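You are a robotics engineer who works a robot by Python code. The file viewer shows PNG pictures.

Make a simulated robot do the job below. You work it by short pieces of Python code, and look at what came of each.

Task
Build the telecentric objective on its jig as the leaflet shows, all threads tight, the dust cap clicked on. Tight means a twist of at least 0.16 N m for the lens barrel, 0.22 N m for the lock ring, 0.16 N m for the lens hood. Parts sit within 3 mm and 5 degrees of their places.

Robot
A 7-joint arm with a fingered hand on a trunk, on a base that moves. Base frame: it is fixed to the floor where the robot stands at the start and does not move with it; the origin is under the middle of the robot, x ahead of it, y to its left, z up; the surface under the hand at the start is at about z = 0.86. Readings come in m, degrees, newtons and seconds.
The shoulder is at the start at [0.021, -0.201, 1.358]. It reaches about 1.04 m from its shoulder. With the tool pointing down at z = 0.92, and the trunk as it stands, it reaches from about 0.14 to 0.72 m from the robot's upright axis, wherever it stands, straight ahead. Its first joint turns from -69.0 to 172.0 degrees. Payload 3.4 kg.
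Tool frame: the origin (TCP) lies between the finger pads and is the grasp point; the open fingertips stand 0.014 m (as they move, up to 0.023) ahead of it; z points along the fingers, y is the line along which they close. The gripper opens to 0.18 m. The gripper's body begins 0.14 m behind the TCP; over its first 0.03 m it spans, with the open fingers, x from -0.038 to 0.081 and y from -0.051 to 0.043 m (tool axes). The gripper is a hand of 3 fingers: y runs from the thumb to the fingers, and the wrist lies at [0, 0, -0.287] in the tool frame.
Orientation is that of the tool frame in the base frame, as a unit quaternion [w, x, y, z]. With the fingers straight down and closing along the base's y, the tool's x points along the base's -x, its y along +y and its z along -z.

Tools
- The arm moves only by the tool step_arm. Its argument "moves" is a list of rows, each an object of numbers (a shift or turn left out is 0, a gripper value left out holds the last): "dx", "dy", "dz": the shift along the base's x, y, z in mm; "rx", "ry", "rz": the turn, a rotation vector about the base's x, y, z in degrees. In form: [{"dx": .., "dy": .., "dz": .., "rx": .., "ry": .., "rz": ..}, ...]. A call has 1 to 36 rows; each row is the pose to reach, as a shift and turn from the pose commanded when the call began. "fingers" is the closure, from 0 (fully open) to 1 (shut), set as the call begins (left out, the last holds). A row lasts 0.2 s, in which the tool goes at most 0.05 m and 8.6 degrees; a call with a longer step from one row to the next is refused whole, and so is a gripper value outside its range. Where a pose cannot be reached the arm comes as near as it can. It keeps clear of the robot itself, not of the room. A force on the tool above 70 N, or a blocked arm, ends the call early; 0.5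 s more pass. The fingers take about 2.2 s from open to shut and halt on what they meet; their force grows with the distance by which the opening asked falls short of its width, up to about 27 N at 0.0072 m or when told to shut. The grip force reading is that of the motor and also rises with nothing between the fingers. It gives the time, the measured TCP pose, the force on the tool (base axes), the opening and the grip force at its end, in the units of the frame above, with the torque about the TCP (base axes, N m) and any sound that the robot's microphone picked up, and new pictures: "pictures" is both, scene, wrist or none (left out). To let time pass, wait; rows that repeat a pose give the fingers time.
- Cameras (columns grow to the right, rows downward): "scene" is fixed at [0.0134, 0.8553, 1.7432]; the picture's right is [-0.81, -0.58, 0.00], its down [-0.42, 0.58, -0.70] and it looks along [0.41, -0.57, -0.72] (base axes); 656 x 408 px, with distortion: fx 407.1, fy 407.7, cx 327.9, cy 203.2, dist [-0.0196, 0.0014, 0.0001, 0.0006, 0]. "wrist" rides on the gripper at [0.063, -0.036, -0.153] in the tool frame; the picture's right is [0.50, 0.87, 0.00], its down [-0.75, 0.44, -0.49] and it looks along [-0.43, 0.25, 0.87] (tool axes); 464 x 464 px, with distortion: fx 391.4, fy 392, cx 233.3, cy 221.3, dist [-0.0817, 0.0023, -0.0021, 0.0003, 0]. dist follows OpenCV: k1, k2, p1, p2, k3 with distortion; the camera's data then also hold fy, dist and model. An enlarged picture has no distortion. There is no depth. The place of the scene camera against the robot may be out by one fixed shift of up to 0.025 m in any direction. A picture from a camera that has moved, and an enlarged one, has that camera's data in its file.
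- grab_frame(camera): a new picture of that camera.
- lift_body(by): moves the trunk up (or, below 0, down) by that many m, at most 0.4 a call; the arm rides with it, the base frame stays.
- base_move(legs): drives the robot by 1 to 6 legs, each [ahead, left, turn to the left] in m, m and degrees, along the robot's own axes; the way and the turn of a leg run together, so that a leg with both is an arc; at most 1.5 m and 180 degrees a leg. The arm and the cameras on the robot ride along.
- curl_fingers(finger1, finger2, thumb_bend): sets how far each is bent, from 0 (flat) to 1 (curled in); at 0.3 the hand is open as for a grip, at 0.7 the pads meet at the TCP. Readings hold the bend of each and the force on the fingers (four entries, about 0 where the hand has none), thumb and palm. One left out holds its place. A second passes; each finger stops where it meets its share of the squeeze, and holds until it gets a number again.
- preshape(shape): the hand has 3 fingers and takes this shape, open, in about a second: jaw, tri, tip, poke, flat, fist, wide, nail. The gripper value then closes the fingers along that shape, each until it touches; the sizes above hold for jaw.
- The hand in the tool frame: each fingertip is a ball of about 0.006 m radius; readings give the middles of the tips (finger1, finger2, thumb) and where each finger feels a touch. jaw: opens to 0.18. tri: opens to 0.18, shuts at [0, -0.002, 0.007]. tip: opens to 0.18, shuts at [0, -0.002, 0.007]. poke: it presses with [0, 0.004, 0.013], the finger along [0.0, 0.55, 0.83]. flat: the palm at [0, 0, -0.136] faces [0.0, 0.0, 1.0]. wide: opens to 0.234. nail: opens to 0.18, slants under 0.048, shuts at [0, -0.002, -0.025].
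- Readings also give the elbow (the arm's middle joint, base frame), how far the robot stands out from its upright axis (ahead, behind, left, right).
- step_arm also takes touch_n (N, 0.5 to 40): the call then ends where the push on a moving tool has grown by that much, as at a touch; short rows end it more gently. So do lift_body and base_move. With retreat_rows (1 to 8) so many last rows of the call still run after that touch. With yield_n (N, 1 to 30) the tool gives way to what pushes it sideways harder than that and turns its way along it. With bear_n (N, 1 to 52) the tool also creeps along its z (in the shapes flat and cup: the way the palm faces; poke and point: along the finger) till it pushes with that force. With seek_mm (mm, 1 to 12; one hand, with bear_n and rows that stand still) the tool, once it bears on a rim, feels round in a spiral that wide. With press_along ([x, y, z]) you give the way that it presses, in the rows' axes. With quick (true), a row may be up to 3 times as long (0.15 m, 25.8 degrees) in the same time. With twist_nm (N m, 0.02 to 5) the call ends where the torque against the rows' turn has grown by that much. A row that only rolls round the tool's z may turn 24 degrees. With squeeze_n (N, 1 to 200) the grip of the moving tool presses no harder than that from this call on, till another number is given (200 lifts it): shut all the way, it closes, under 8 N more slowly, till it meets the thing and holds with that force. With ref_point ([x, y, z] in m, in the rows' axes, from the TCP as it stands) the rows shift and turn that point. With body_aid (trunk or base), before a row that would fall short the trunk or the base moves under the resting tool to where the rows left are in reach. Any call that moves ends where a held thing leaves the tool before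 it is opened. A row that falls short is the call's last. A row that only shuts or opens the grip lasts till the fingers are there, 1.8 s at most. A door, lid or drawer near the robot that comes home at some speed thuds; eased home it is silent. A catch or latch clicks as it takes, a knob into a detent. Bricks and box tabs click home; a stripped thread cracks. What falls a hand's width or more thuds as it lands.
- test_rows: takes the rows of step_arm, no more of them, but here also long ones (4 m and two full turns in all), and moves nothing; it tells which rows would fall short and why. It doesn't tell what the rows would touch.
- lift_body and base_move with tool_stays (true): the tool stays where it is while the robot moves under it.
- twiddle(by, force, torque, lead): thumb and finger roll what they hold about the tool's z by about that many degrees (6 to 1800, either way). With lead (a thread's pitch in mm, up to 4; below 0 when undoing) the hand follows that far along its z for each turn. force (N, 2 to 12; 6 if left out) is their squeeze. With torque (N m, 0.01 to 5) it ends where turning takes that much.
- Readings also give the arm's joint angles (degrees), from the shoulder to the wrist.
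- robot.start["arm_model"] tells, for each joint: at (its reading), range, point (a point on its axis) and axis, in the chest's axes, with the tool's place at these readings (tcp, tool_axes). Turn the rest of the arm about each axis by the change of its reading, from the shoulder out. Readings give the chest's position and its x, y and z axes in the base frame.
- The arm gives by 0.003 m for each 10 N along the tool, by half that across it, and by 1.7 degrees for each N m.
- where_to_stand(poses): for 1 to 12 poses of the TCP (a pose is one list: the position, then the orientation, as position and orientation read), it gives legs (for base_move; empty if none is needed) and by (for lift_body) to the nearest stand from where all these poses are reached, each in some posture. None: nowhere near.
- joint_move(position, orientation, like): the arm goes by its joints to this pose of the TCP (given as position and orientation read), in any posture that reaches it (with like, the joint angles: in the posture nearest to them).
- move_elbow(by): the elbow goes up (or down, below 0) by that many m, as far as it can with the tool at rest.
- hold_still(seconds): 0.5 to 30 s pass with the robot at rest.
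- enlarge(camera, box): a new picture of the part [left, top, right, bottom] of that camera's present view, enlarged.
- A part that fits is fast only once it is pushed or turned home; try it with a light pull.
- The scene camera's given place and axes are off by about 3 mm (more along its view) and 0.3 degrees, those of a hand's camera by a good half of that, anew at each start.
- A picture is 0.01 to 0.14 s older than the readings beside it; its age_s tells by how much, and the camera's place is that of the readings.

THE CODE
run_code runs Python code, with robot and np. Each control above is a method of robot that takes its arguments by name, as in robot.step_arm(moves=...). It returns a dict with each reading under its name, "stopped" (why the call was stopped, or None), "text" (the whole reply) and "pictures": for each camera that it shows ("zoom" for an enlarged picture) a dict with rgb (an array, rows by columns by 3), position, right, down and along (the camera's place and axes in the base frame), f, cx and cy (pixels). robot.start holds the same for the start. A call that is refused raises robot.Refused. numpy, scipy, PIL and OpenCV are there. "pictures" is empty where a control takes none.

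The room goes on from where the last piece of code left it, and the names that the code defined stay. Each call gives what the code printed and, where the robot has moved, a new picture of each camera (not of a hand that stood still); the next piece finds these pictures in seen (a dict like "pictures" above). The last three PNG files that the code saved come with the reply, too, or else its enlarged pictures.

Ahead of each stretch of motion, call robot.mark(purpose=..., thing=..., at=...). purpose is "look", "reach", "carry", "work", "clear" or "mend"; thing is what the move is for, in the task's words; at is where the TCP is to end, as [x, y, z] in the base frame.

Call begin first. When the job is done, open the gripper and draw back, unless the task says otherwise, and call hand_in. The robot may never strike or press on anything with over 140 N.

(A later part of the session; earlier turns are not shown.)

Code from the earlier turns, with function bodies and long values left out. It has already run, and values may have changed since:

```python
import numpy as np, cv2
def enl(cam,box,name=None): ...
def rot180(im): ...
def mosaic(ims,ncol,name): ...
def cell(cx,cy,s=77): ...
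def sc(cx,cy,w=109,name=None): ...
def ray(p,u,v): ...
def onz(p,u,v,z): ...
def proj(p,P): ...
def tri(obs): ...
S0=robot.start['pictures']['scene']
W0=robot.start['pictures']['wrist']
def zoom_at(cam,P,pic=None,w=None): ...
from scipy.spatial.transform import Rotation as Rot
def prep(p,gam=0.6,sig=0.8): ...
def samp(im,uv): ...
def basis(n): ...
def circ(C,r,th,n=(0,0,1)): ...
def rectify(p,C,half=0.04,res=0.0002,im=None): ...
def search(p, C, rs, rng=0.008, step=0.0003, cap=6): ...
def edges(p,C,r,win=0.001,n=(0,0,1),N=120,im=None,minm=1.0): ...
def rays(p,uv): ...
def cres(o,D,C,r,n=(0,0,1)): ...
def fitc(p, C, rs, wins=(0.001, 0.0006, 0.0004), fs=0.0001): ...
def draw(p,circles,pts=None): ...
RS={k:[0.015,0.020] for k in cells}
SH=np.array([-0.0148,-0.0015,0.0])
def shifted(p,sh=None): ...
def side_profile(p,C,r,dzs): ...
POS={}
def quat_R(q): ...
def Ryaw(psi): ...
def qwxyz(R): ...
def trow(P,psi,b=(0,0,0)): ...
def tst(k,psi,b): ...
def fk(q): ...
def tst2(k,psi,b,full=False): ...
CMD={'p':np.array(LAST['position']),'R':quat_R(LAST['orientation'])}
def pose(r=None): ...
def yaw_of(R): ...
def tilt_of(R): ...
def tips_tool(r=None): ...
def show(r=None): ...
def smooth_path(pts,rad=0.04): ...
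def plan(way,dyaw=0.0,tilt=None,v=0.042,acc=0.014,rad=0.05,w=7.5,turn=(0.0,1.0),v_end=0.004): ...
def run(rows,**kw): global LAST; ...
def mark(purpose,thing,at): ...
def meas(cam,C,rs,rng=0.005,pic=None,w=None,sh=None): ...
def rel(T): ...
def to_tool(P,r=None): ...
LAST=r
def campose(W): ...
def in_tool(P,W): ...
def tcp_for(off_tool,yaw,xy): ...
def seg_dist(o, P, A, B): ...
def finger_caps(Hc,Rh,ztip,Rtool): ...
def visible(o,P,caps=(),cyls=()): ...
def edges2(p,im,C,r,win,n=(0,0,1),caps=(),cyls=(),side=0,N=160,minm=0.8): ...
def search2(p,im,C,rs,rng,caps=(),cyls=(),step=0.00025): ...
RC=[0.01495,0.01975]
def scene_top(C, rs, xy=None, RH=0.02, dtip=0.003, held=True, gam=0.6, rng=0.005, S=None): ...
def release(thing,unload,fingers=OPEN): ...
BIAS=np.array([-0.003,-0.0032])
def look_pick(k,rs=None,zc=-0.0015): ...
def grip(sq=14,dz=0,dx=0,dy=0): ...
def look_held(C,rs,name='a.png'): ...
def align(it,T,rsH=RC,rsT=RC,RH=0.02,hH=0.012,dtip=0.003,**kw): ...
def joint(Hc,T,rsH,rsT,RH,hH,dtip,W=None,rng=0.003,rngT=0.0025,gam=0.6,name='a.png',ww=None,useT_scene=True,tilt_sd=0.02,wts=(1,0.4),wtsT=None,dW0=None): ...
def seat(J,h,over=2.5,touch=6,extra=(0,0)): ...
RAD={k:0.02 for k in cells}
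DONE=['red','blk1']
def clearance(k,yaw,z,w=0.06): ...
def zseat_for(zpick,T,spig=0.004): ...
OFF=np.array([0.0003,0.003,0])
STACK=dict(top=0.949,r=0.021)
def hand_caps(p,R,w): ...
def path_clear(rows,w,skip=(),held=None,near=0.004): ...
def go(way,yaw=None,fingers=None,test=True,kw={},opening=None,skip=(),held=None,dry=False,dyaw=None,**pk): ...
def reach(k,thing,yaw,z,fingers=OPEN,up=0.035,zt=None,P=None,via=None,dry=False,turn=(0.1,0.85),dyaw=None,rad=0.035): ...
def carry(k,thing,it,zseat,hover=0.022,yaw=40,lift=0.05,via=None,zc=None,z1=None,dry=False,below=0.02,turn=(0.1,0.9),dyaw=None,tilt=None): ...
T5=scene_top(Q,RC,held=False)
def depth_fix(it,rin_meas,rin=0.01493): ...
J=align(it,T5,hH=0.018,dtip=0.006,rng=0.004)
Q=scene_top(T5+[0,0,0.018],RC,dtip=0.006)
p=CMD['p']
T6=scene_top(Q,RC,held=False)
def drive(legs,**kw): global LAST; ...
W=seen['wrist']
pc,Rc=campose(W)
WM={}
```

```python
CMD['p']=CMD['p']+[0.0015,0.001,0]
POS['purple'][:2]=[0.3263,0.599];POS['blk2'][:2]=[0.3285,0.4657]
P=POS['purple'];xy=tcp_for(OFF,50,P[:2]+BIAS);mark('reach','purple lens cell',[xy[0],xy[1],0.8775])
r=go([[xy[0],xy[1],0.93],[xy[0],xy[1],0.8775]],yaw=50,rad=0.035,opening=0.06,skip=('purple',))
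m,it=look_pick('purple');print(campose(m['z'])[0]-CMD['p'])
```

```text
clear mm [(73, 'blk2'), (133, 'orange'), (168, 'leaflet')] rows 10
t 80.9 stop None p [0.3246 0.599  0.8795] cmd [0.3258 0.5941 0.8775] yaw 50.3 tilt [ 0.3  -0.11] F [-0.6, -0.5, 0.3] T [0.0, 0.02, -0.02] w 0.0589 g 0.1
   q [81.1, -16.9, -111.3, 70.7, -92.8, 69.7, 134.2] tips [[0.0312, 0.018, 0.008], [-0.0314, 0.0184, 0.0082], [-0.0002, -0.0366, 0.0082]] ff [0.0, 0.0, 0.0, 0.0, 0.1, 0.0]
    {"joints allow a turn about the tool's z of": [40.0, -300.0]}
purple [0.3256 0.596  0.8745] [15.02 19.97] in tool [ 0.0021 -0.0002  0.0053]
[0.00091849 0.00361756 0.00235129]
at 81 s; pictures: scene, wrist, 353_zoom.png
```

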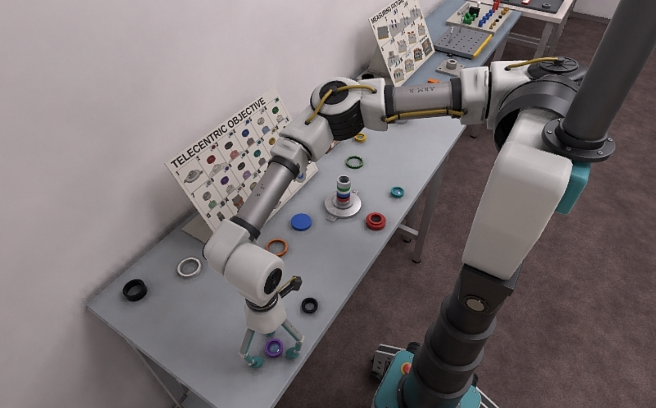

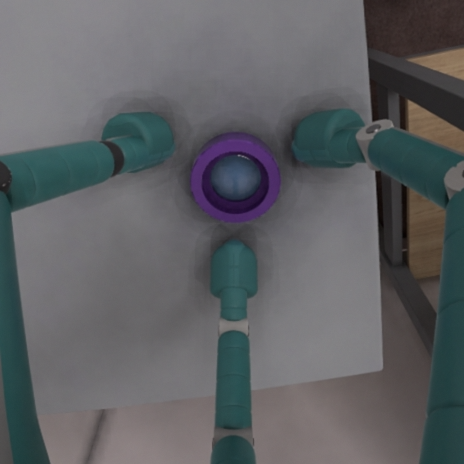

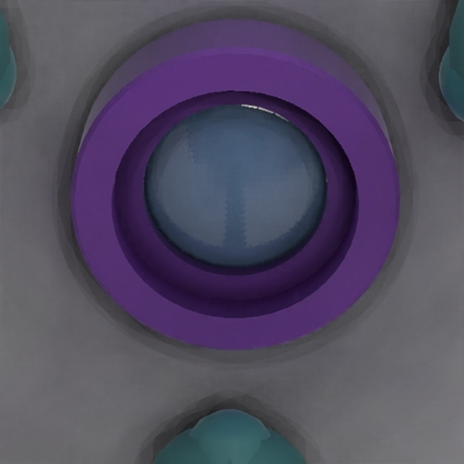

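```python
EQ=np.array([-0.0003,0.002,0])
def grip(sq=12,it=None,dz=0):
    row=dict(dz=dz)
    if it is not None:
        d=CMD['R'].apply(np.r_[(it-EQ)[:2],0])*1000
        if np.hypot(d[0],d[1])>1.5: row.update(dx=d[0],dy=d[1])
    if row.get('dx') or dz: return run([row]*5,fingers=1.0,squeeze_n=sq)
    return run([dict()],fingers=1.0,squeeze_n=sq)
def look_held(C,rs,name='b.png',rin=0.01493):
    W=robot.grab_frame(camera='wrist')['pictures']['wrist']
    m=meas('wrist',C,rs,pic=W);it=depth_fix(in_tool(m['C'],W),m['rs'][0],rin);print('held',m['C'].round(4),(m['rs']*1000).round(2),'in tool',it.round(4))
    zs=zoom_at('scene',np.array(C)-SH);u,v=proj(shifted(zs),C)[0].astype(int)
    I=np.pad(zs['rgb'],((120,120),(120,120),(0,0)))[v+43:v+197,u+43:u+197];I=cv2.resize(I,None,fx=3,fy=3,interpolation=cv2.INTER_CUBIC)
    g=lambda a:(255*(a/255)**0.7).astype(np.uint8)
    mosaic([g(draw(m['z'],[(m['C'],r) for r in m['rs']])),g(I)],2,name);return it
r=grip(12,it)
it=look_held(m['C'],RC)
assert min(r['finger forces'][i] for i in (0,1,4))>5
JC=np.array([0.4550,0.1316])
r=carry('purple','purple lens cell',it,zseat_for(CMD['p'][2],T6),z1=0.97,hover=0.024)
J=align(it,T6,rng=0.004)
```

```text
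t 82.7 stop None p [0.3262 0.5945 0.8792] cmd [0.326  0.5909 0.8775] yaw 50.3 tilt [ 0.3  -0.11] F [0.3, -0.4, 1.8] T [0.0, 0.0, 0.02] w 0.0361 g 12.2
   q [81.2, -16.3, -111.4, 71.4, -92.9, 69.6, 134.4] tips [[0.0221, 0.0131, 0.0068], [-0.0193, 0.0119, 0.0073], [-0.0002, -0.0208, 0.0056]] ff [10.6, 10.7, 0.0, 0.0, 11.9, 0.1]
    {'mean force': [0.21, 0.09, 0.62], 'touch': [[0.019, 0.0108, 0.0072], [-0.0169, 0.0099, 0.0081], [-0.0002, -0.0175, 0.0072]], "joints allow a turn about the tool's z of": [40.0, -300.0]}
held [0.3247 0.5939 0.8745] [15.14 19.99] in tool [0.0017 0.0024 0.004 ]
clear mm [(37, 'stack'), (74, 'blk2'), (115, 'jig')] rows 18
t 87.5 stop None p [0.4579 0.134  1.0031] cmd [0.4579 0.1308 1.0031] yaw 40.5 tilt [ 0.04 -0.11] F [0.8, -0.8, -0.1] T [-0.03, 0.0, -0.02] w 0.0338 g 8.4
   q [99.0, 54.2, -111.7, 110.3, -90.5, 74.7, 109.6] tips [[0.0221, 0.0131, 0.0068], [-0.0185, 0.0124, 0.0067], [-0.0002, -0.021, 0.0069]] ff [8.4, 8.3, 0.0, 0.0, 6.9, 0.1]
    {'touch': [[0.0174, 0.0106, 0.0066], [-0.0158, 0.0097, 0.0066], [0.0005, -0.0184, 0.0067]], "joints allow a turn about the tool's z of": [60.0, -280.0]}
held [0.4591 0.1373 0.9996] held-target mm [ 1.43  1.88 33.07] dW [1.8 3.3 0.4] tilt deg [ 0.27 -0.63] r [14.9  19.73 14.82 19.93] res 0.025 n [160, 100, 44, 56, 139, 65]
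   target in scene now [-0.12  0.07  0.  ] [14.91 20.09]
   in tool [0.0015 0.0019 0.0054] held - cmd [3.6 6.  1.9]
at 88 s; pictures: scene, wrist, b.png, a.png
```

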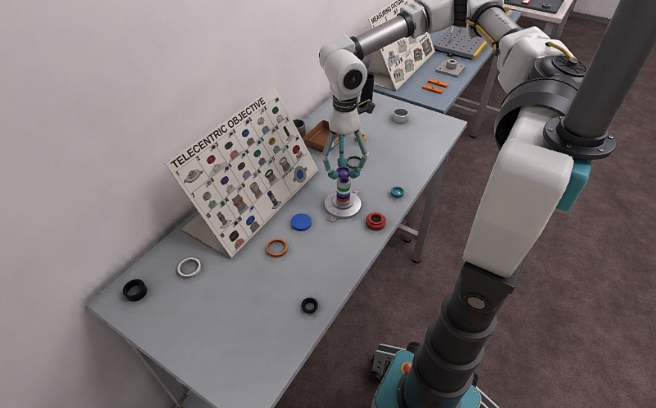

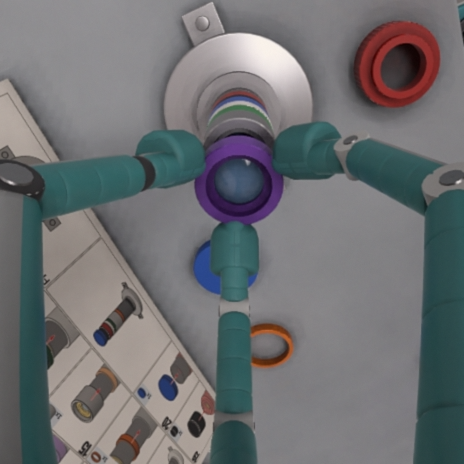

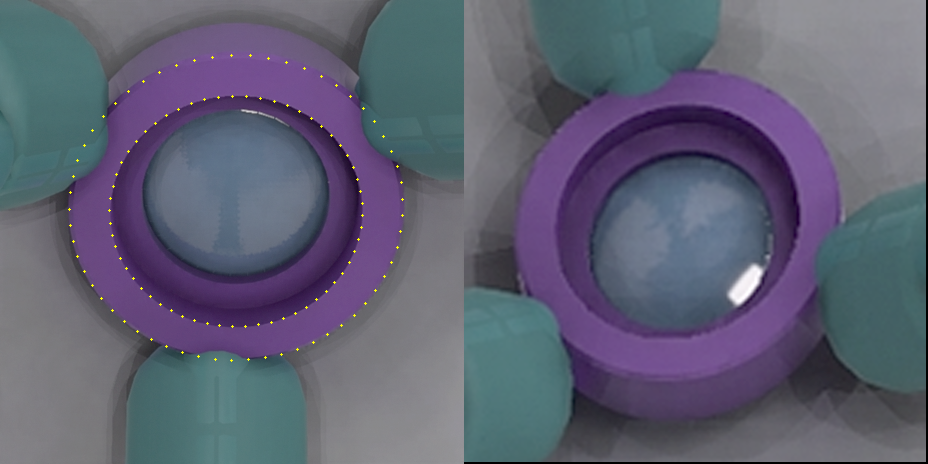

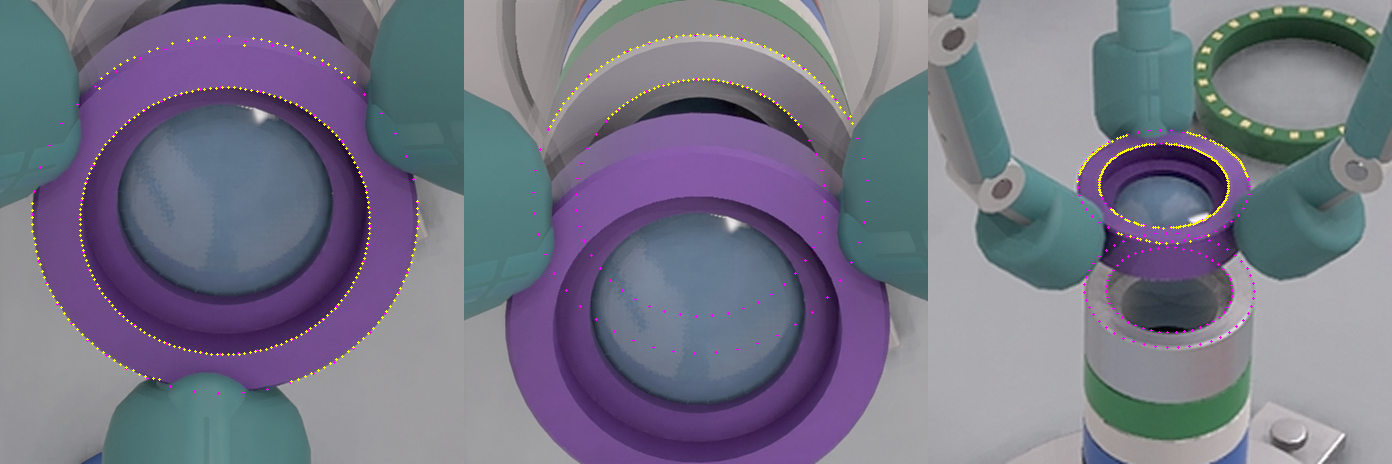

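```python
r=seat(J,12,extra=(0.0,0.25))
Q=scene_top(T6+[0,0,0.012],RC);print('rise',(Q[2]-T6[2])*1000,'excess',(Q[2]-0.894-0.084)*1000)
```

```text
t 89.3 stop None p [0.4577 0.1324 0.9827] cmd [0.4564 0.1292 0.9795] yaw 40.5 tilt [ 0.04 -0.11] F [-0.3, -0.3, 1.9] T [-0.04, 0.02, 0.0] w 0.0342 g 8.3
   q [96.8, 54.1, -112.3, 109.9, -92.5, 72.9, 109.7] tips [[0.0221, 0.0131, 0.0068], [-0.0185, 0.0124, 0.0067], [-0.0002, -0.021, 0.0069]] ff [9.0, 8.5, 0.0, 0.0, 7.5, 0.0]
    {'touch': [[0.0185, 0.0109, 0.006], [-0.0158, 0.0104, 0.0068], [0.0003, -0.0179, 0.0078]], "joints allow a turn about the tool's z of": [60.0, -280.0]}
scene: top on axis at z=0.9784, sideways 0.79 mm, r [14.88 19.54], n [146, 61]
rise 11.857420808606856 excess 0.40803259141748704
at 89 s; pictures: scene, wrist, s.png
```

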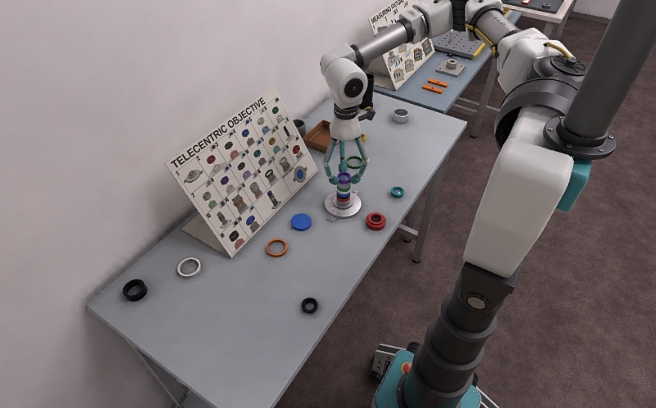

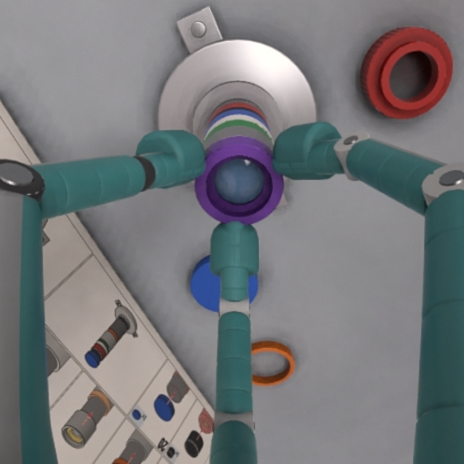

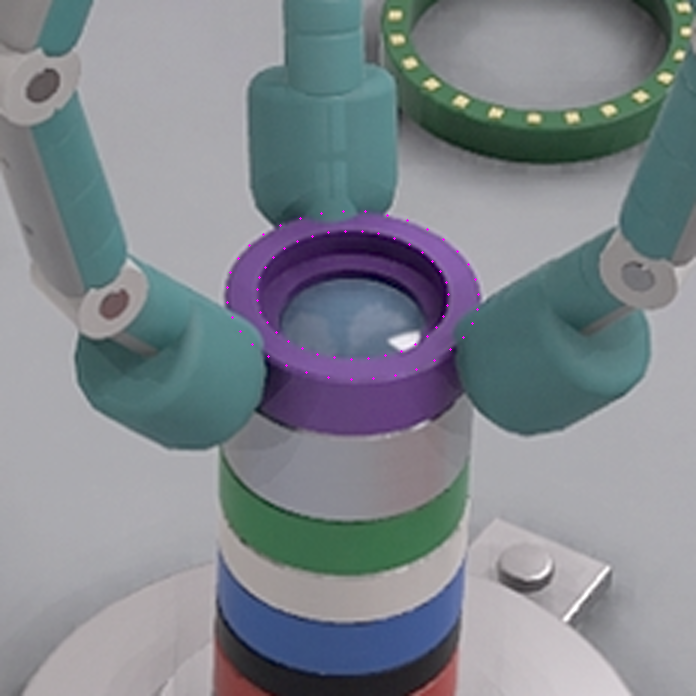

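```python
DONE.append('purple');STACK['top']=0.979
r=release('purple lens cell',1.5)
CMD['p']=CMD['p']+[0.0,0.0018,0];JC=np.array([0.4545,0.1318]);OFF=np.array([0,0.002,0])
r=reach('blk2','black spacer',45,0.8752,up=0.04,zt=0.97)
m,it=look_pick('blk2');print(depth_fix(it,m['rs'][0]))
T7=scene_top(Q,RC,held=False)
```

```text
t 90.3 stop None p [0.4568 0.1319 0.9819] cmd [0.4564 0.1292 0.981 ] yaw 40.5 tilt [ 0.04 -0.11] F [0.6, 0.3, 0.5] T [0.01, 0.0, 0.02] w 0.0533 g 0.2
   q [96.8, 54.0, -112.3, 109.8, -92.5, 72.9, 109.8] tips [[0.0296, 0.0173, 0.0064], [-0.0266, 0.0165, 0.007], [-0.0002, -0.0323, 0.0065]] ff [0.0, 0.1, 0.0, 0.1, 0.0, 0.1]
    {"joints allow a turn about the tool's z of": [60.0, -280.0]}
clear mm [(18, 'stack'), (96, 'jig'), (99, 'lock')] rows 15
t 93.9 stop None p [0.3278 0.4633 0.8767] cmd [0.3269 0.4611 0.8752] yaw 45.2 tilt [-0.02 -0.26] F [-0.6, 0.5, -0.2] T [0.02, 0.0, 0.02] w 0.0614 g 0.1
   q [83.0, 1.5, -112.5, 94.2, -99.7, 68.4, 145.5] tips [[0.032, 0.0189, 0.0075], [-0.0323, 0.0178, 0.0075], [-0.0001, -0.0363, 0.0072]] ff [0.0, 0.1, 0.0, 0.1, 0.0, 0.0]
    {"joints allow a turn about the tool's z of": [30.0, -310.0]}
blk2 [0.3277 0.4637 0.8705] [15.04 20.02] in tool [-0.0003  0.0008  0.0069]
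[0.00015956 0.00053903 0.00578857]
scene: top on axis at z=0.9781, sideways 0.73 mm, r [14.89 19.51], n [150, 111]
at 94 s; pictures: scene, wrist, s.png
```

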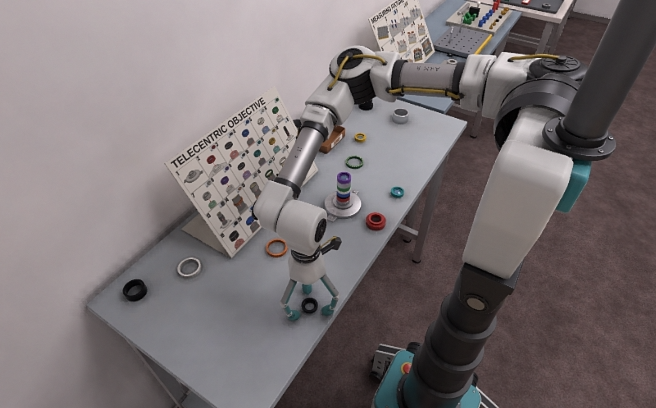

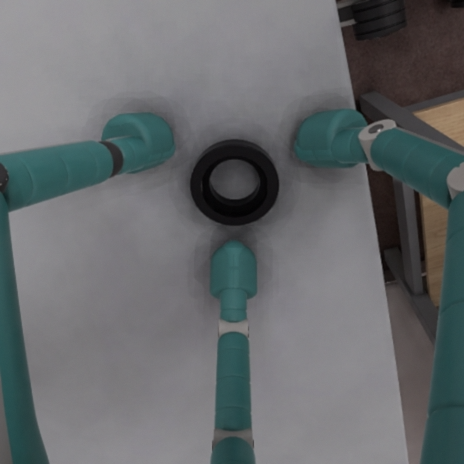

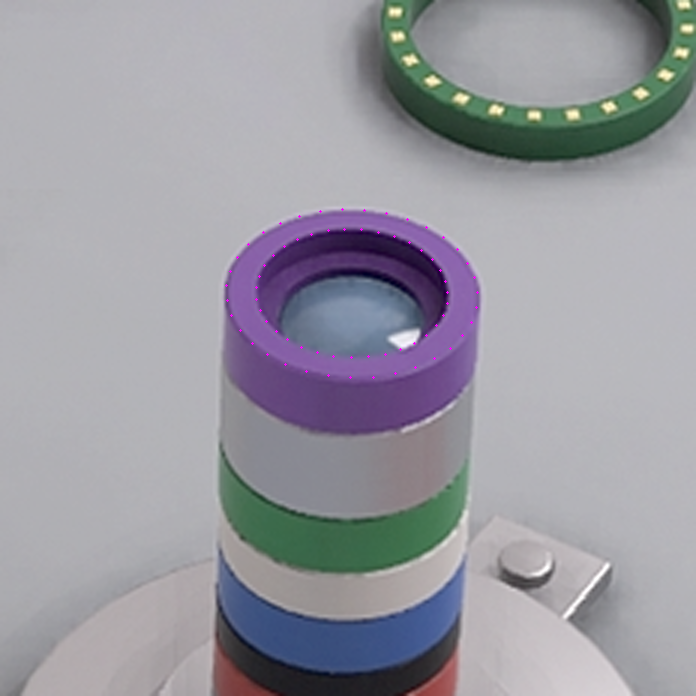

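```python
r=grip(13,dz=-0.6)
it=look_held(m['C'],RC)
assert min(r['finger forces'][i] for i in (0,1,4))>5
r=carry('blk2','black spacer',it,zseat_for(CMD['p'][2],T7),z1=0.99,hover=0.024)
J=align(it,T7,rng=0.004,hH=0.008,dtip=0.002,gam=0.45)
```

```text
t 96.2 stop None p [0.3277 0.4634 0.8767] cmd [0.3269 0.4611 0.8746] yaw 45.2 tilt [-0.02 -0.26] F [0.2, 0.1, 0.0] T [-0.03, 0.01, -0.02] w 0.0379 g 12.7
   q [83.0, 1.5, -112.5, 94.2, -99.7, 68.4, 145.6] tips [[0.0196, 0.0117, 0.0069], [-0.0201, 0.0115, 0.0069], [0.0001, -0.0234, 0.0062]] ff [11.1, 11.5, 0.1, 0.0, 11.8, 0.1]
    {'mean force': [0.32, -0.01, -0.28], 'touch': [[0.0166, 0.0103, 0.0057], [-0.017, 0.0106, 0.0078], [-0.0005, -0.0196, 0.006]], "joints allow a turn about the tool's z of": [30.0, -310.0]}
held [0.3279 0.4639 0.8705] [15.07 20.13] in tool [-0.      0.0004  0.0055]
clear mm [(32, 'stack'), (117, 'orange'), (123, 'jig')] rows 15
t 99.7 stop None p [0.4554 0.1334 1.0121] cmd [0.4547 0.1315 1.0117] yaw 40.0 tilt [ 0.15 -0.07] F [-0.1, 0.8, -0.8] T [-0.01, -0.02, -0.02] w 0.0378 g 13.2
   q [98.8, 55.0, -110.2, 111.2, -90.5, 76.1, 110.1] tips [[0.0196, 0.0117, 0.0069], [-0.0201, 0.0115, 0.0069], [0.0001, -0.0234, 0.0062]] ff [10.8, 11.5, 0.0, 0.1, 11.1, 0.1]
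    {'touch': [[0.0165, 0.01, 0.0062], [-0.0176, 0.0103, 0.0064], [-0.0002, -0.0189, 0.0064]], "joints allow a turn about the tool's z of": [60.0, -280.0]}
held [0.4581 0.135  1.0096] held-target mm [ 0.8  -0.24 31.52] dW [2.  3.4 1.2] tilt deg [-0.48  0.3 ] r [14.96 19.77 14.77 19.3 ] res 0.031 n [160, 102, 34, 46, 133, 64]
   target in scene now [-0.01  0.06  0.  ] [14.9  20.32]
   in tool [-0.0002  0.0003  0.0055] held - cmd [3.4 3.1 3.4]
at 100 s; pictures: scene, wrist, b.png, a.png
```

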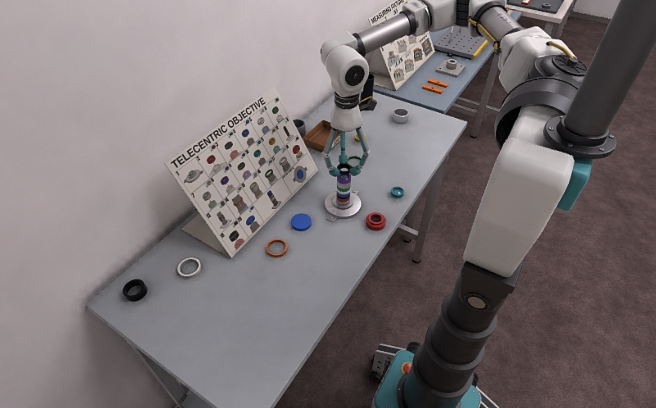

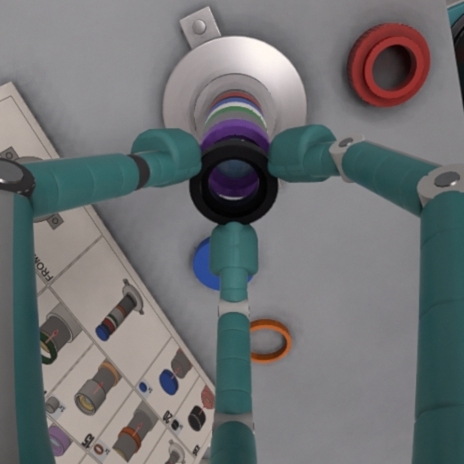

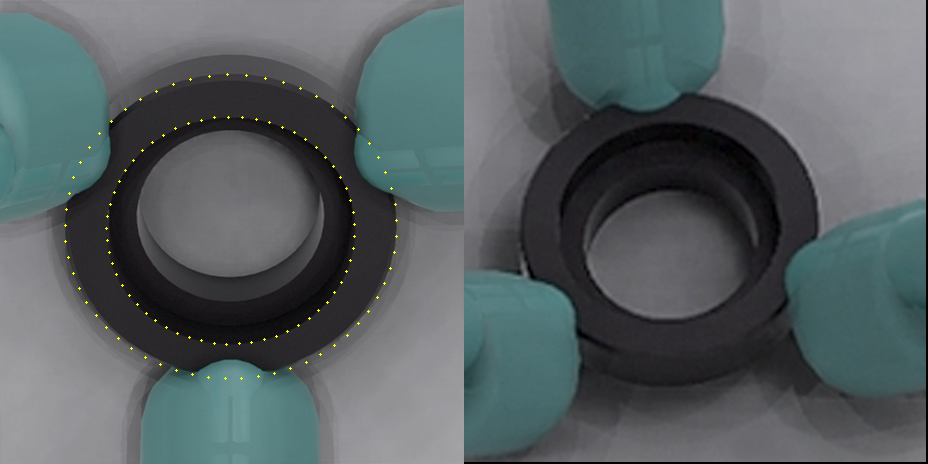

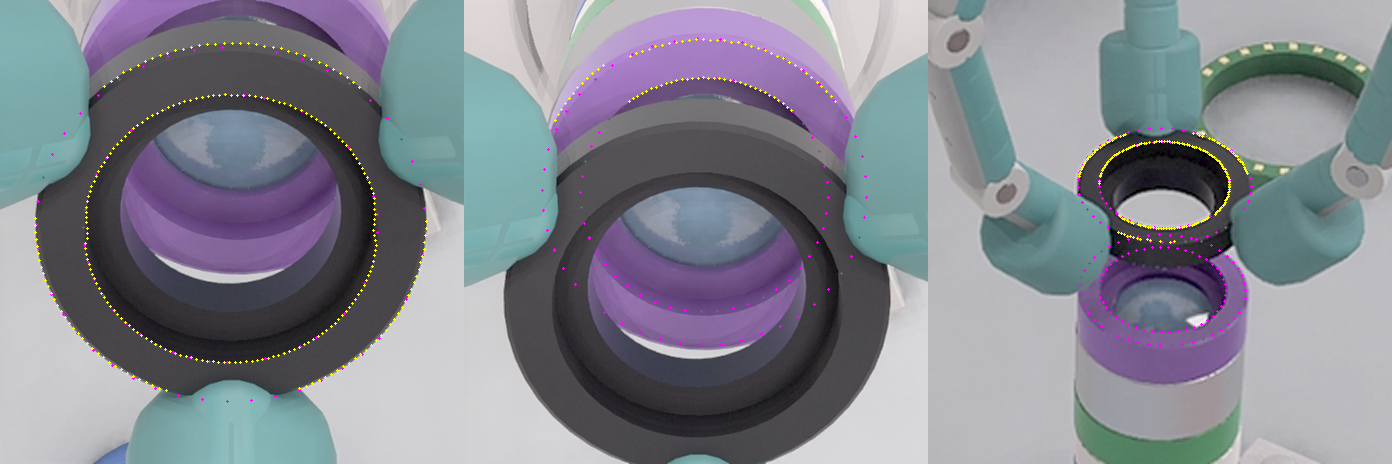

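```python
r=seat(J,8,extra=(0.3,0.25))
Q=scene_top(T7+[0,0,0.008],RC,gam=0.45);print('rise',(Q[2]-T7[2])*1000,'excess',(Q[2]-0.894-0.092)*1000)
```

```text
t 101.6 stop None p [0.4546 0.133  0.9891] cmd [0.4542 0.132  0.9857] yaw 40.0 tilt [0. 0.] F [-0.1, 0.3, 4.3] T [0.02, 0.04, -0.05] w 0.0378 g 13.0
   q [96.3, 54.5, -110.8, 110.4, -92.5, 74.0, 110.4] tips [[0.0205, 0.0119, 0.0058], [-0.0201, 0.0115, 0.0069], [0.0001, -0.0234, 0.0062]] ff [11.5, 11.6, 0.0, 0.0, 11.6, 0.1]
    {'touch': [[0.0168, 0.0094, 0.0064], [-0.0174, 0.0087, 0.0064], [0.0002, -0.0201, 0.0066]], "joints allow a turn about the tool's z of": [60.0, -280.0]}
scene: top on axis at z=0.9860, sideways -0.14 mm, r [14.91 19.53], n [132, 70]
rise 7.9000652369458635 excess 0.020272282873795566
at 102 s; pictures: scene, wrist, s.png
```

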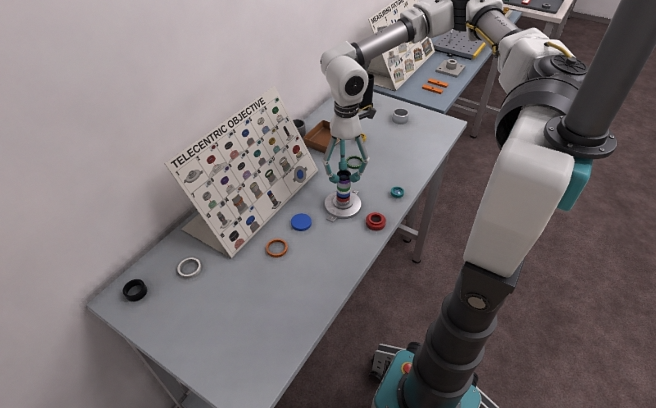

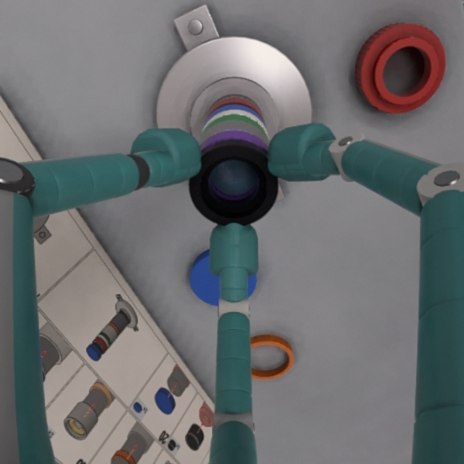

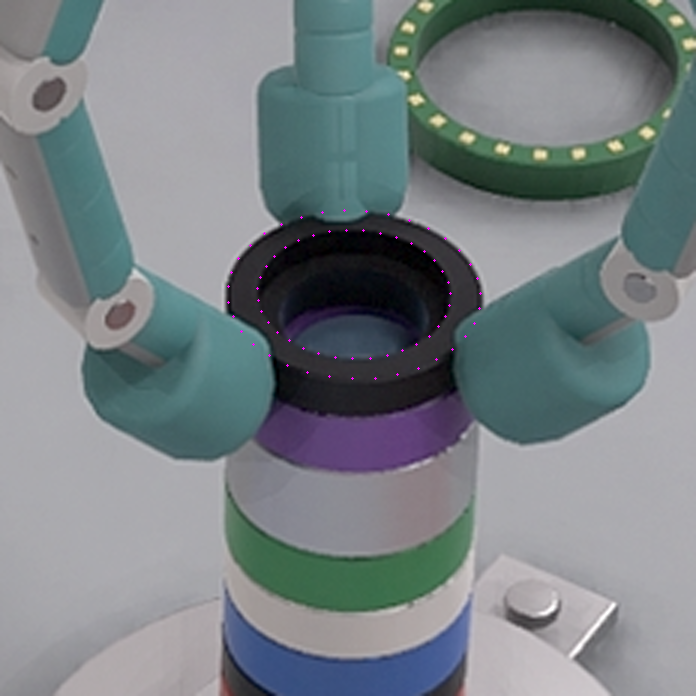

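```python
DONE.append('blk2');STACK['top']=0.987
r=release('black spacer',2.2)
r=reach('teal','teal lens cell',40,0.8768,up=0.042,zt=1.01)
m,it=look_pick('teal');print(depth_fix(it,m['rs'][0]))
T8=scene_top(Q,RC,held=False,gam=0.45)
```

```text
t 102.6 stop None p [0.4544 0.1329 0.9891] cmd [0.4542 0.132  0.9879] yaw 40.0 tilt [ 0.15 -0.07] F [-0.4, 0.4, -1.1] T [0.0, 0.03, -0.01] w 0.0546 g 0.0
   q [97.8, 54.2, -112.5, 110.6, -91.9, 73.3, 110.5] tips [[0.0281, 0.0155, 0.0078], [-0.0286, 0.0168, 0.0068], [0.0006, -0.0337, 0.0077]] ff [0.1, 0.1, 0.0, 0.0, 0.0, 0.1]
    {"joints allow a turn about the tool's z of": [60.0, -280.0]}
clear mm [(19, 'stack'), (51, 'lock'), (55, 'jig')] rows 12
t 105.6 stop None p [ 0.3458 -0.003   0.8773] cmd [ 0.3464 -0.0059  0.8768] yaw 40.0 tilt [ 0.15 -0.07] F [0.4, 0.8, -0.2] T [0.02, 0.0, -0.01] w 0.0597 g 0.1
   q [89.6, 77.9, -122.5, 119.8, -108.4, 62.0, 101.3] tips [[0.0307, 0.0178, 0.0074], [-0.0323, 0.0171, 0.0071], [0.0005, -0.0361, 0.0071]] ff [0.0, 0.1, 0.0, 0.0, 0.1, 0.1]
    {"joints allow a turn about the tool's z of": [70.0, -270.0]}
teal [ 0.3472 -0.002   0.8745] [15.18 20.17] in tool [-0.0012  0.0021  0.0055]
[-0.00014788  0.00148065  0.00286448]
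scene: top on axis at z=0.9863, sideways 0.30 mm, r [14.89 19.51], n [150, 101]
at 106 s; pictures: scene, wrist, s.png
```

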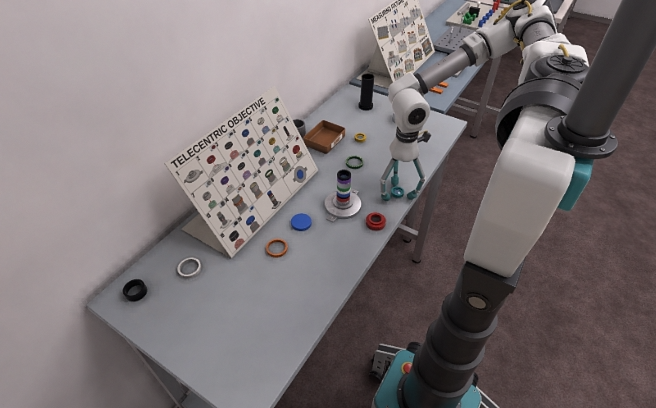

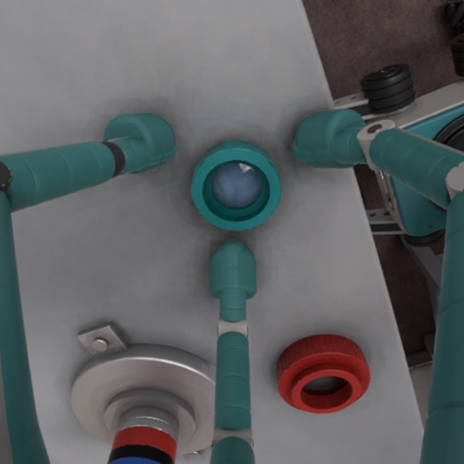

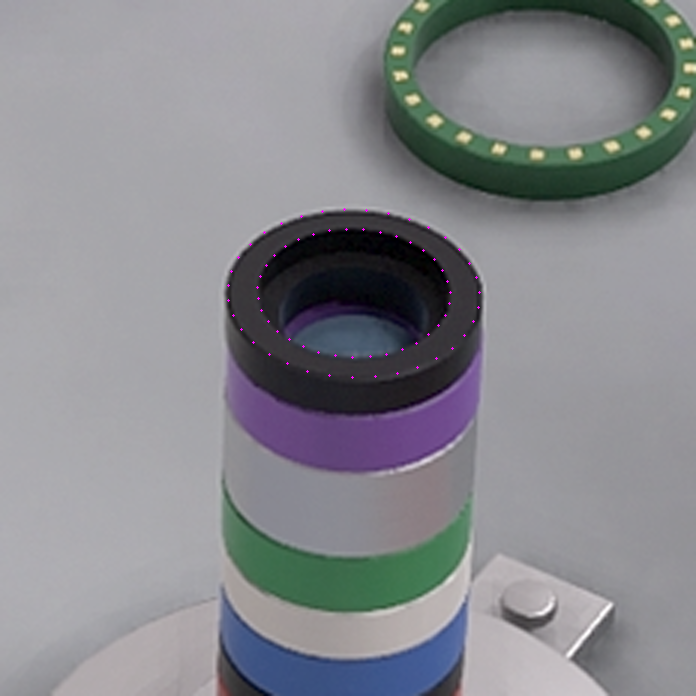

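```python
zj=enl('wrist',[85,344,205,464]);zl=enl('wrist',[270,320,380,430]);mosaic([zj['rgb'][::-1,::-1],zl['rgb'][::-1,::-1]],2,'c.png')
r=grip(13)
it=look_held(m['C'],RC)
assert min(r['finger forces'][i] for i in (0,1,4))>5
r=carry('teal','teal lens cell',it,zseat_for(CMD['p'][2],T8),z1=1.025,hover=0.024)
J=align(it,T8,rng=0.004,gam=0.45)
```

```text
t 107.3 stop None p [ 0.3463 -0.0032  0.8771] cmd [ 0.3464 -0.0059  0.8768] yaw 40.0 tilt [ 0.15 -0.07] F [-0.1, 0.5, -1.0] T [-0.01, 0.03, -0.03] w 0.0366 g 13.1
   q [89.6, 77.9, -122.4, 119.7, -108.4, 62.0, 101.3] tips [[0.0204, 0.0137, 0.0064], [-0.0212, 0.0131, 0.0071], [0.0003, -0.021, 0.0064]] ff [11.1, 11.2, 0.0, 0.0, 11.4, 0.1]
    {'mean force': [0.11, -0.27, -0.08], 'touch': [[0.0179, 0.0112, 0.0071], [-0.0187, 0.0106, 0.0066], [-0.0006, -0.017, 0.0067]], "joints allow a turn about the tool's z of": [70.0, -270.0]}
held [ 0.3466 -0.0012  0.8745] [15.18 20.27] in tool [-0.      0.0029  0.0027]
clear mm [(34, 'stack'), (61, 'lock'), (66, 'jig')] rows 12
t 110.5 stop None p [0.4563 0.1305 1.0232] cmd [0.4563 0.1296 1.0221] yaw 40.0 tilt [ 0.15 -0.07] F [-0.2, -0.4, 0.4] T [0.0, 0.0, 0.01] w 0.0363 g 12.9
   q [101.2, 55.4, -110.9, 111.4, -88.8, 76.9, 109.4] tips [[0.0204, 0.0137, 0.0064], [-0.0209, 0.0117, 0.0072], [0.0003, -0.021, 0.0064]] ff [11.3, 11.9, 0.0, 0.0, 10.9, 0.0]
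    {'touch': [[0.0182, 0.0111, 0.007], [-0.0174, 0.0112, 0.0061], [0.0004, -0.0179, 0.0064]], "joints allow a turn about the tool's z of": [60.0, -280.0]}
held [0.4581 0.1351 1.023 ] held-target mm [ 0.51 -0.32 36.74] dW [1.6 3.5 0.8] tilt deg [-0.49  0.67] r [14.94 19.77 14.67 19.8 ] res 0.021 n [160, 103, 36, 56, 139, 61]
   target in scene now [-0.27  0.49  0.  ] [14.61 19.93]
   in tool [-0.0002  0.0028  0.0025] held - cmd [3.5 3.3 3.4]
at 110 s; pictures: scene, wrist, c.png, b.png, a.png
```

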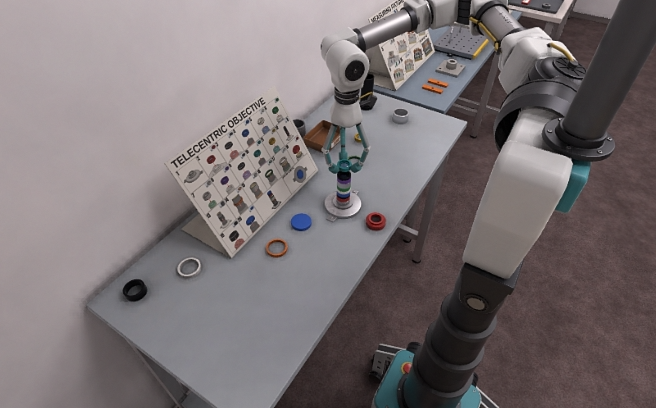

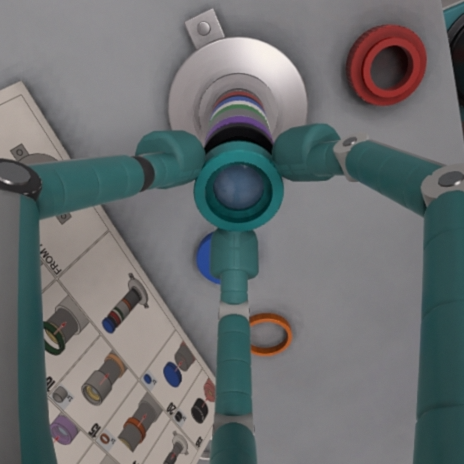

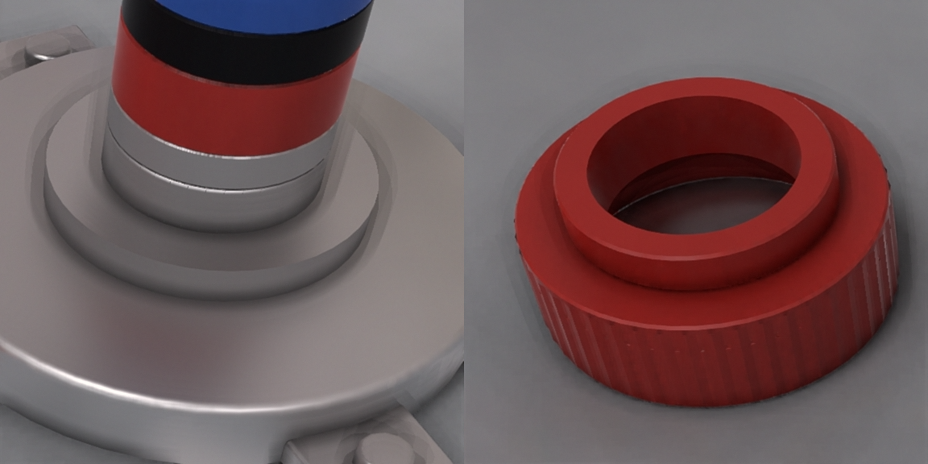

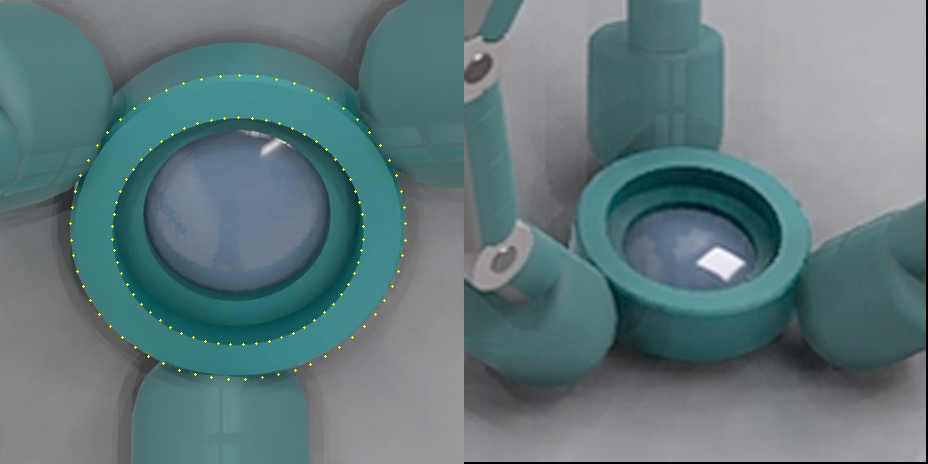

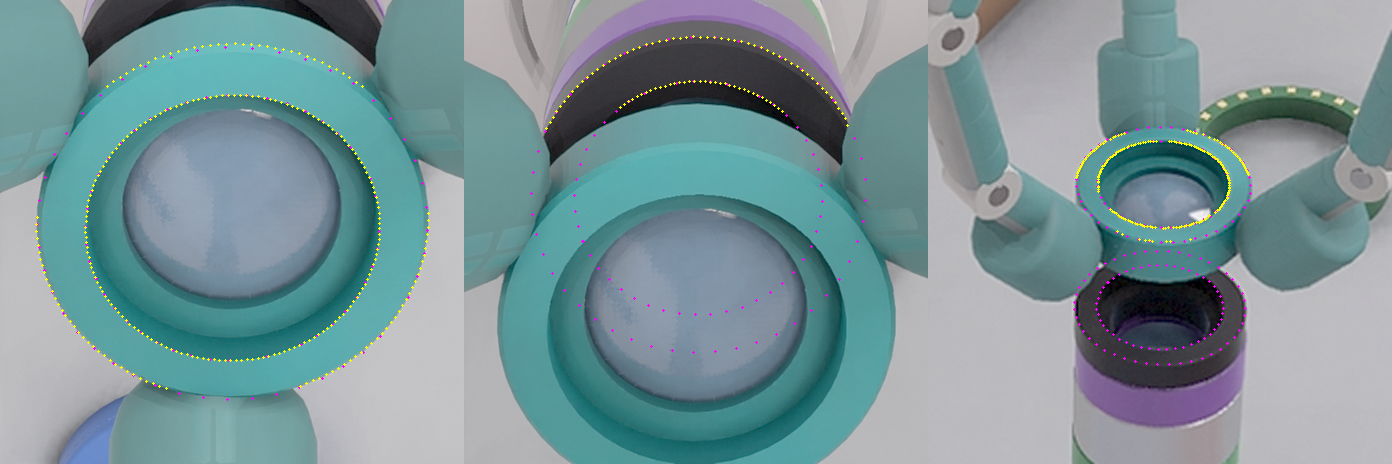

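```python
r=seat(J,12,extra=(0.05,0.15))
Q=scene_top(T8+[0,0,0.012],RC);print('rise',(Q[2]-T8[2])*1000,'excess',(Q[2]-0.894-0.104)*1000)
```

```text
t 112.5 stop None p [0.4575 0.1322 0.998 ] cmd [0.4559 0.13   0.9948] yaw 40.0 tilt [0. 0.] F [0.0, 0.5, 4.4] T [0.02, 0.05, -0.01] w 0.0363 g 12.8
   q [98.5, 54.8, -111.5, 110.6, -91.0, 74.6, 109.8] tips [[0.0204, 0.0137, 0.0064], [-0.0205, 0.0132, 0.0069], [0.0003, -0.021, 0.0064]] ff [12.1, 12.2, 0.0, 0.0, 11.1, 0.0]
    {'touch': [[0.018, 0.0107, 0.0074], [-0.0183, 0.0111, 0.0067], [-0.0001, -0.018, 0.0062]], "joints allow a turn about the tool's z of": [60.0, -280.0]}
scene: top on axis at z=0.9977, sideways 0.34 mm, r [14.92 19.66], n [135, 66]
rise 11.469230700756672 excess -0.26118012263255663
at 113 s; pictures: scene, wrist, s.png
```

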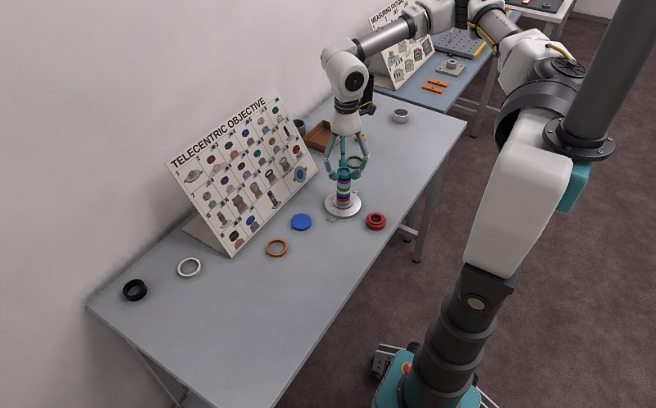

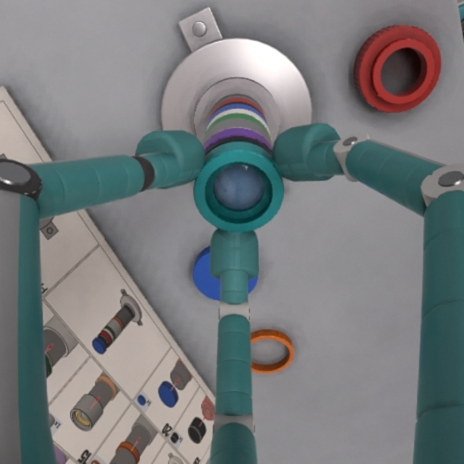

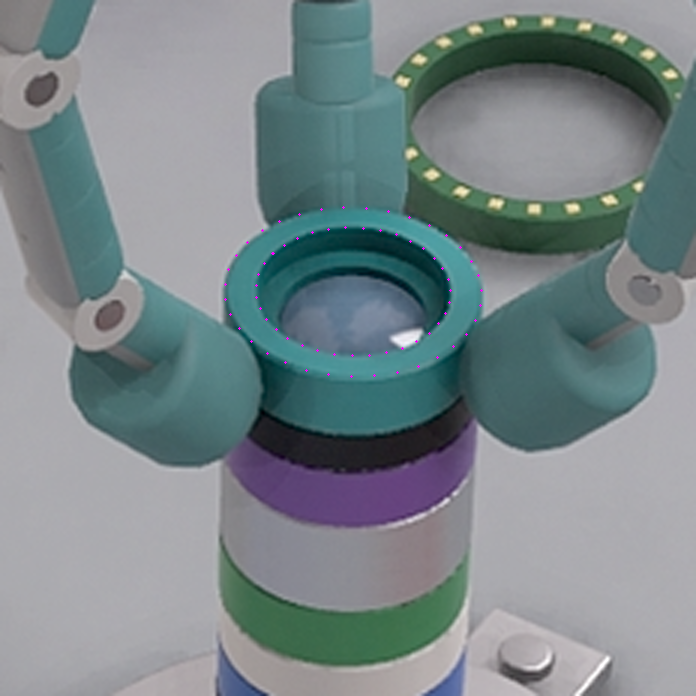

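```python
DONE.append('teal');STACK['top']=0.999
cs=[tri([(shifted(S0),*a),(W0,*b)]) for a,b in (((346,127.5),(72,200)),((326,147),(144,230)),((303,137),(123,282)),((323,118),(51,253)))]
for c in cs: print(c[0].round(3),round(c[1][0]*1000,1))
TC=np.array([c[0] for c in cs]);n=0
for i in range(4):
    for t in np.linspace(0,1,9)[:-1]:
        POS['tray%d'%n]=np.r_[(TC[i]*(1-t)+TC[(i+1)%4]*t)[:2],TC[:,2].mean()+0.002];RAD['tray%d'%n]=0.006;n+=1
print([(y,clearance('yellow',y,0.877)) for y in (0,10,25,40,55,70)])
print([(y,clearance('grip',y,0.90,w=0.075)) for y in (-30,-15,0,15,30,45,60,75)])
print([(y,clearance('led',y,0.875,w=0.075)) for y in (0,15,30,45,60,75)])
```

```text
[ 0.633 -0.153  0.898] 8.4
[ 0.634 -0.034  0.886] 8.6
[ 0.733 -0.025  0.897] 1.0
[ 0.738 -0.153  0.9  ] 3.4
[(0, (np.float64(-12.5), 'tray0')), (10, (np.float64(-12.5), 'tray1')), (25, (np.float64(-8.9), 'tray2')), (40, (np.float64(4.0), 'tray3')), (55, (np.float64(18.5), 'tray3')), (70, (np.float64(12.6), 'tray0'))]
[(-30, (np.float64(9.7), 'tray22')), (-15, (np.float64(1.5), 'tray16')), (0, (np.float64(-5.1), 'tray17')), (15, (np.float64(-8.4), 'tray18')), (30, (np.float64(-9.5), 'tray19')), (45, (np.float64(-8.2), 'tray20')), (60, (np.float64(-5.2), 'tray21')), (75, (np.float64(0.7), 'tray22'))]
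[(0, (np.float64(23.2), 'tray8')), (15, (np.float64(34.4), 'yellow')), (30, (np.float64(33.4), 'yellow')), (45, (np.float64(27.6), 'tray3')), (60, (np.float64(16.0), 'tray4')), (75, (np.float64(9.4), 'tray6'))]
at 113 s; pictures: none, as the robot has not moved
```

```python
zs=shifted(enl('scene',[275,100,384,168]))
outs=[]
for z in (0.885,0.895):
    C=np.array([0.69,-0.10,z])
    R1,g=rectify(zs,C,0.13,0.0005,zs['rgb'].astype(float));R2,g=rectify(W0,C,0.13,0.0005,W0['rgb'].astype(float))
    for R in (R1,R2):
        R=R.astype(np.uint8).copy()
        for t in range(0,521,40): R[t,:8]=255;R[:8,t]=255
        outs.append(R)
mosaic(outs,2,'a.png');
```

```text
at 113 s; pictures: a.png
```

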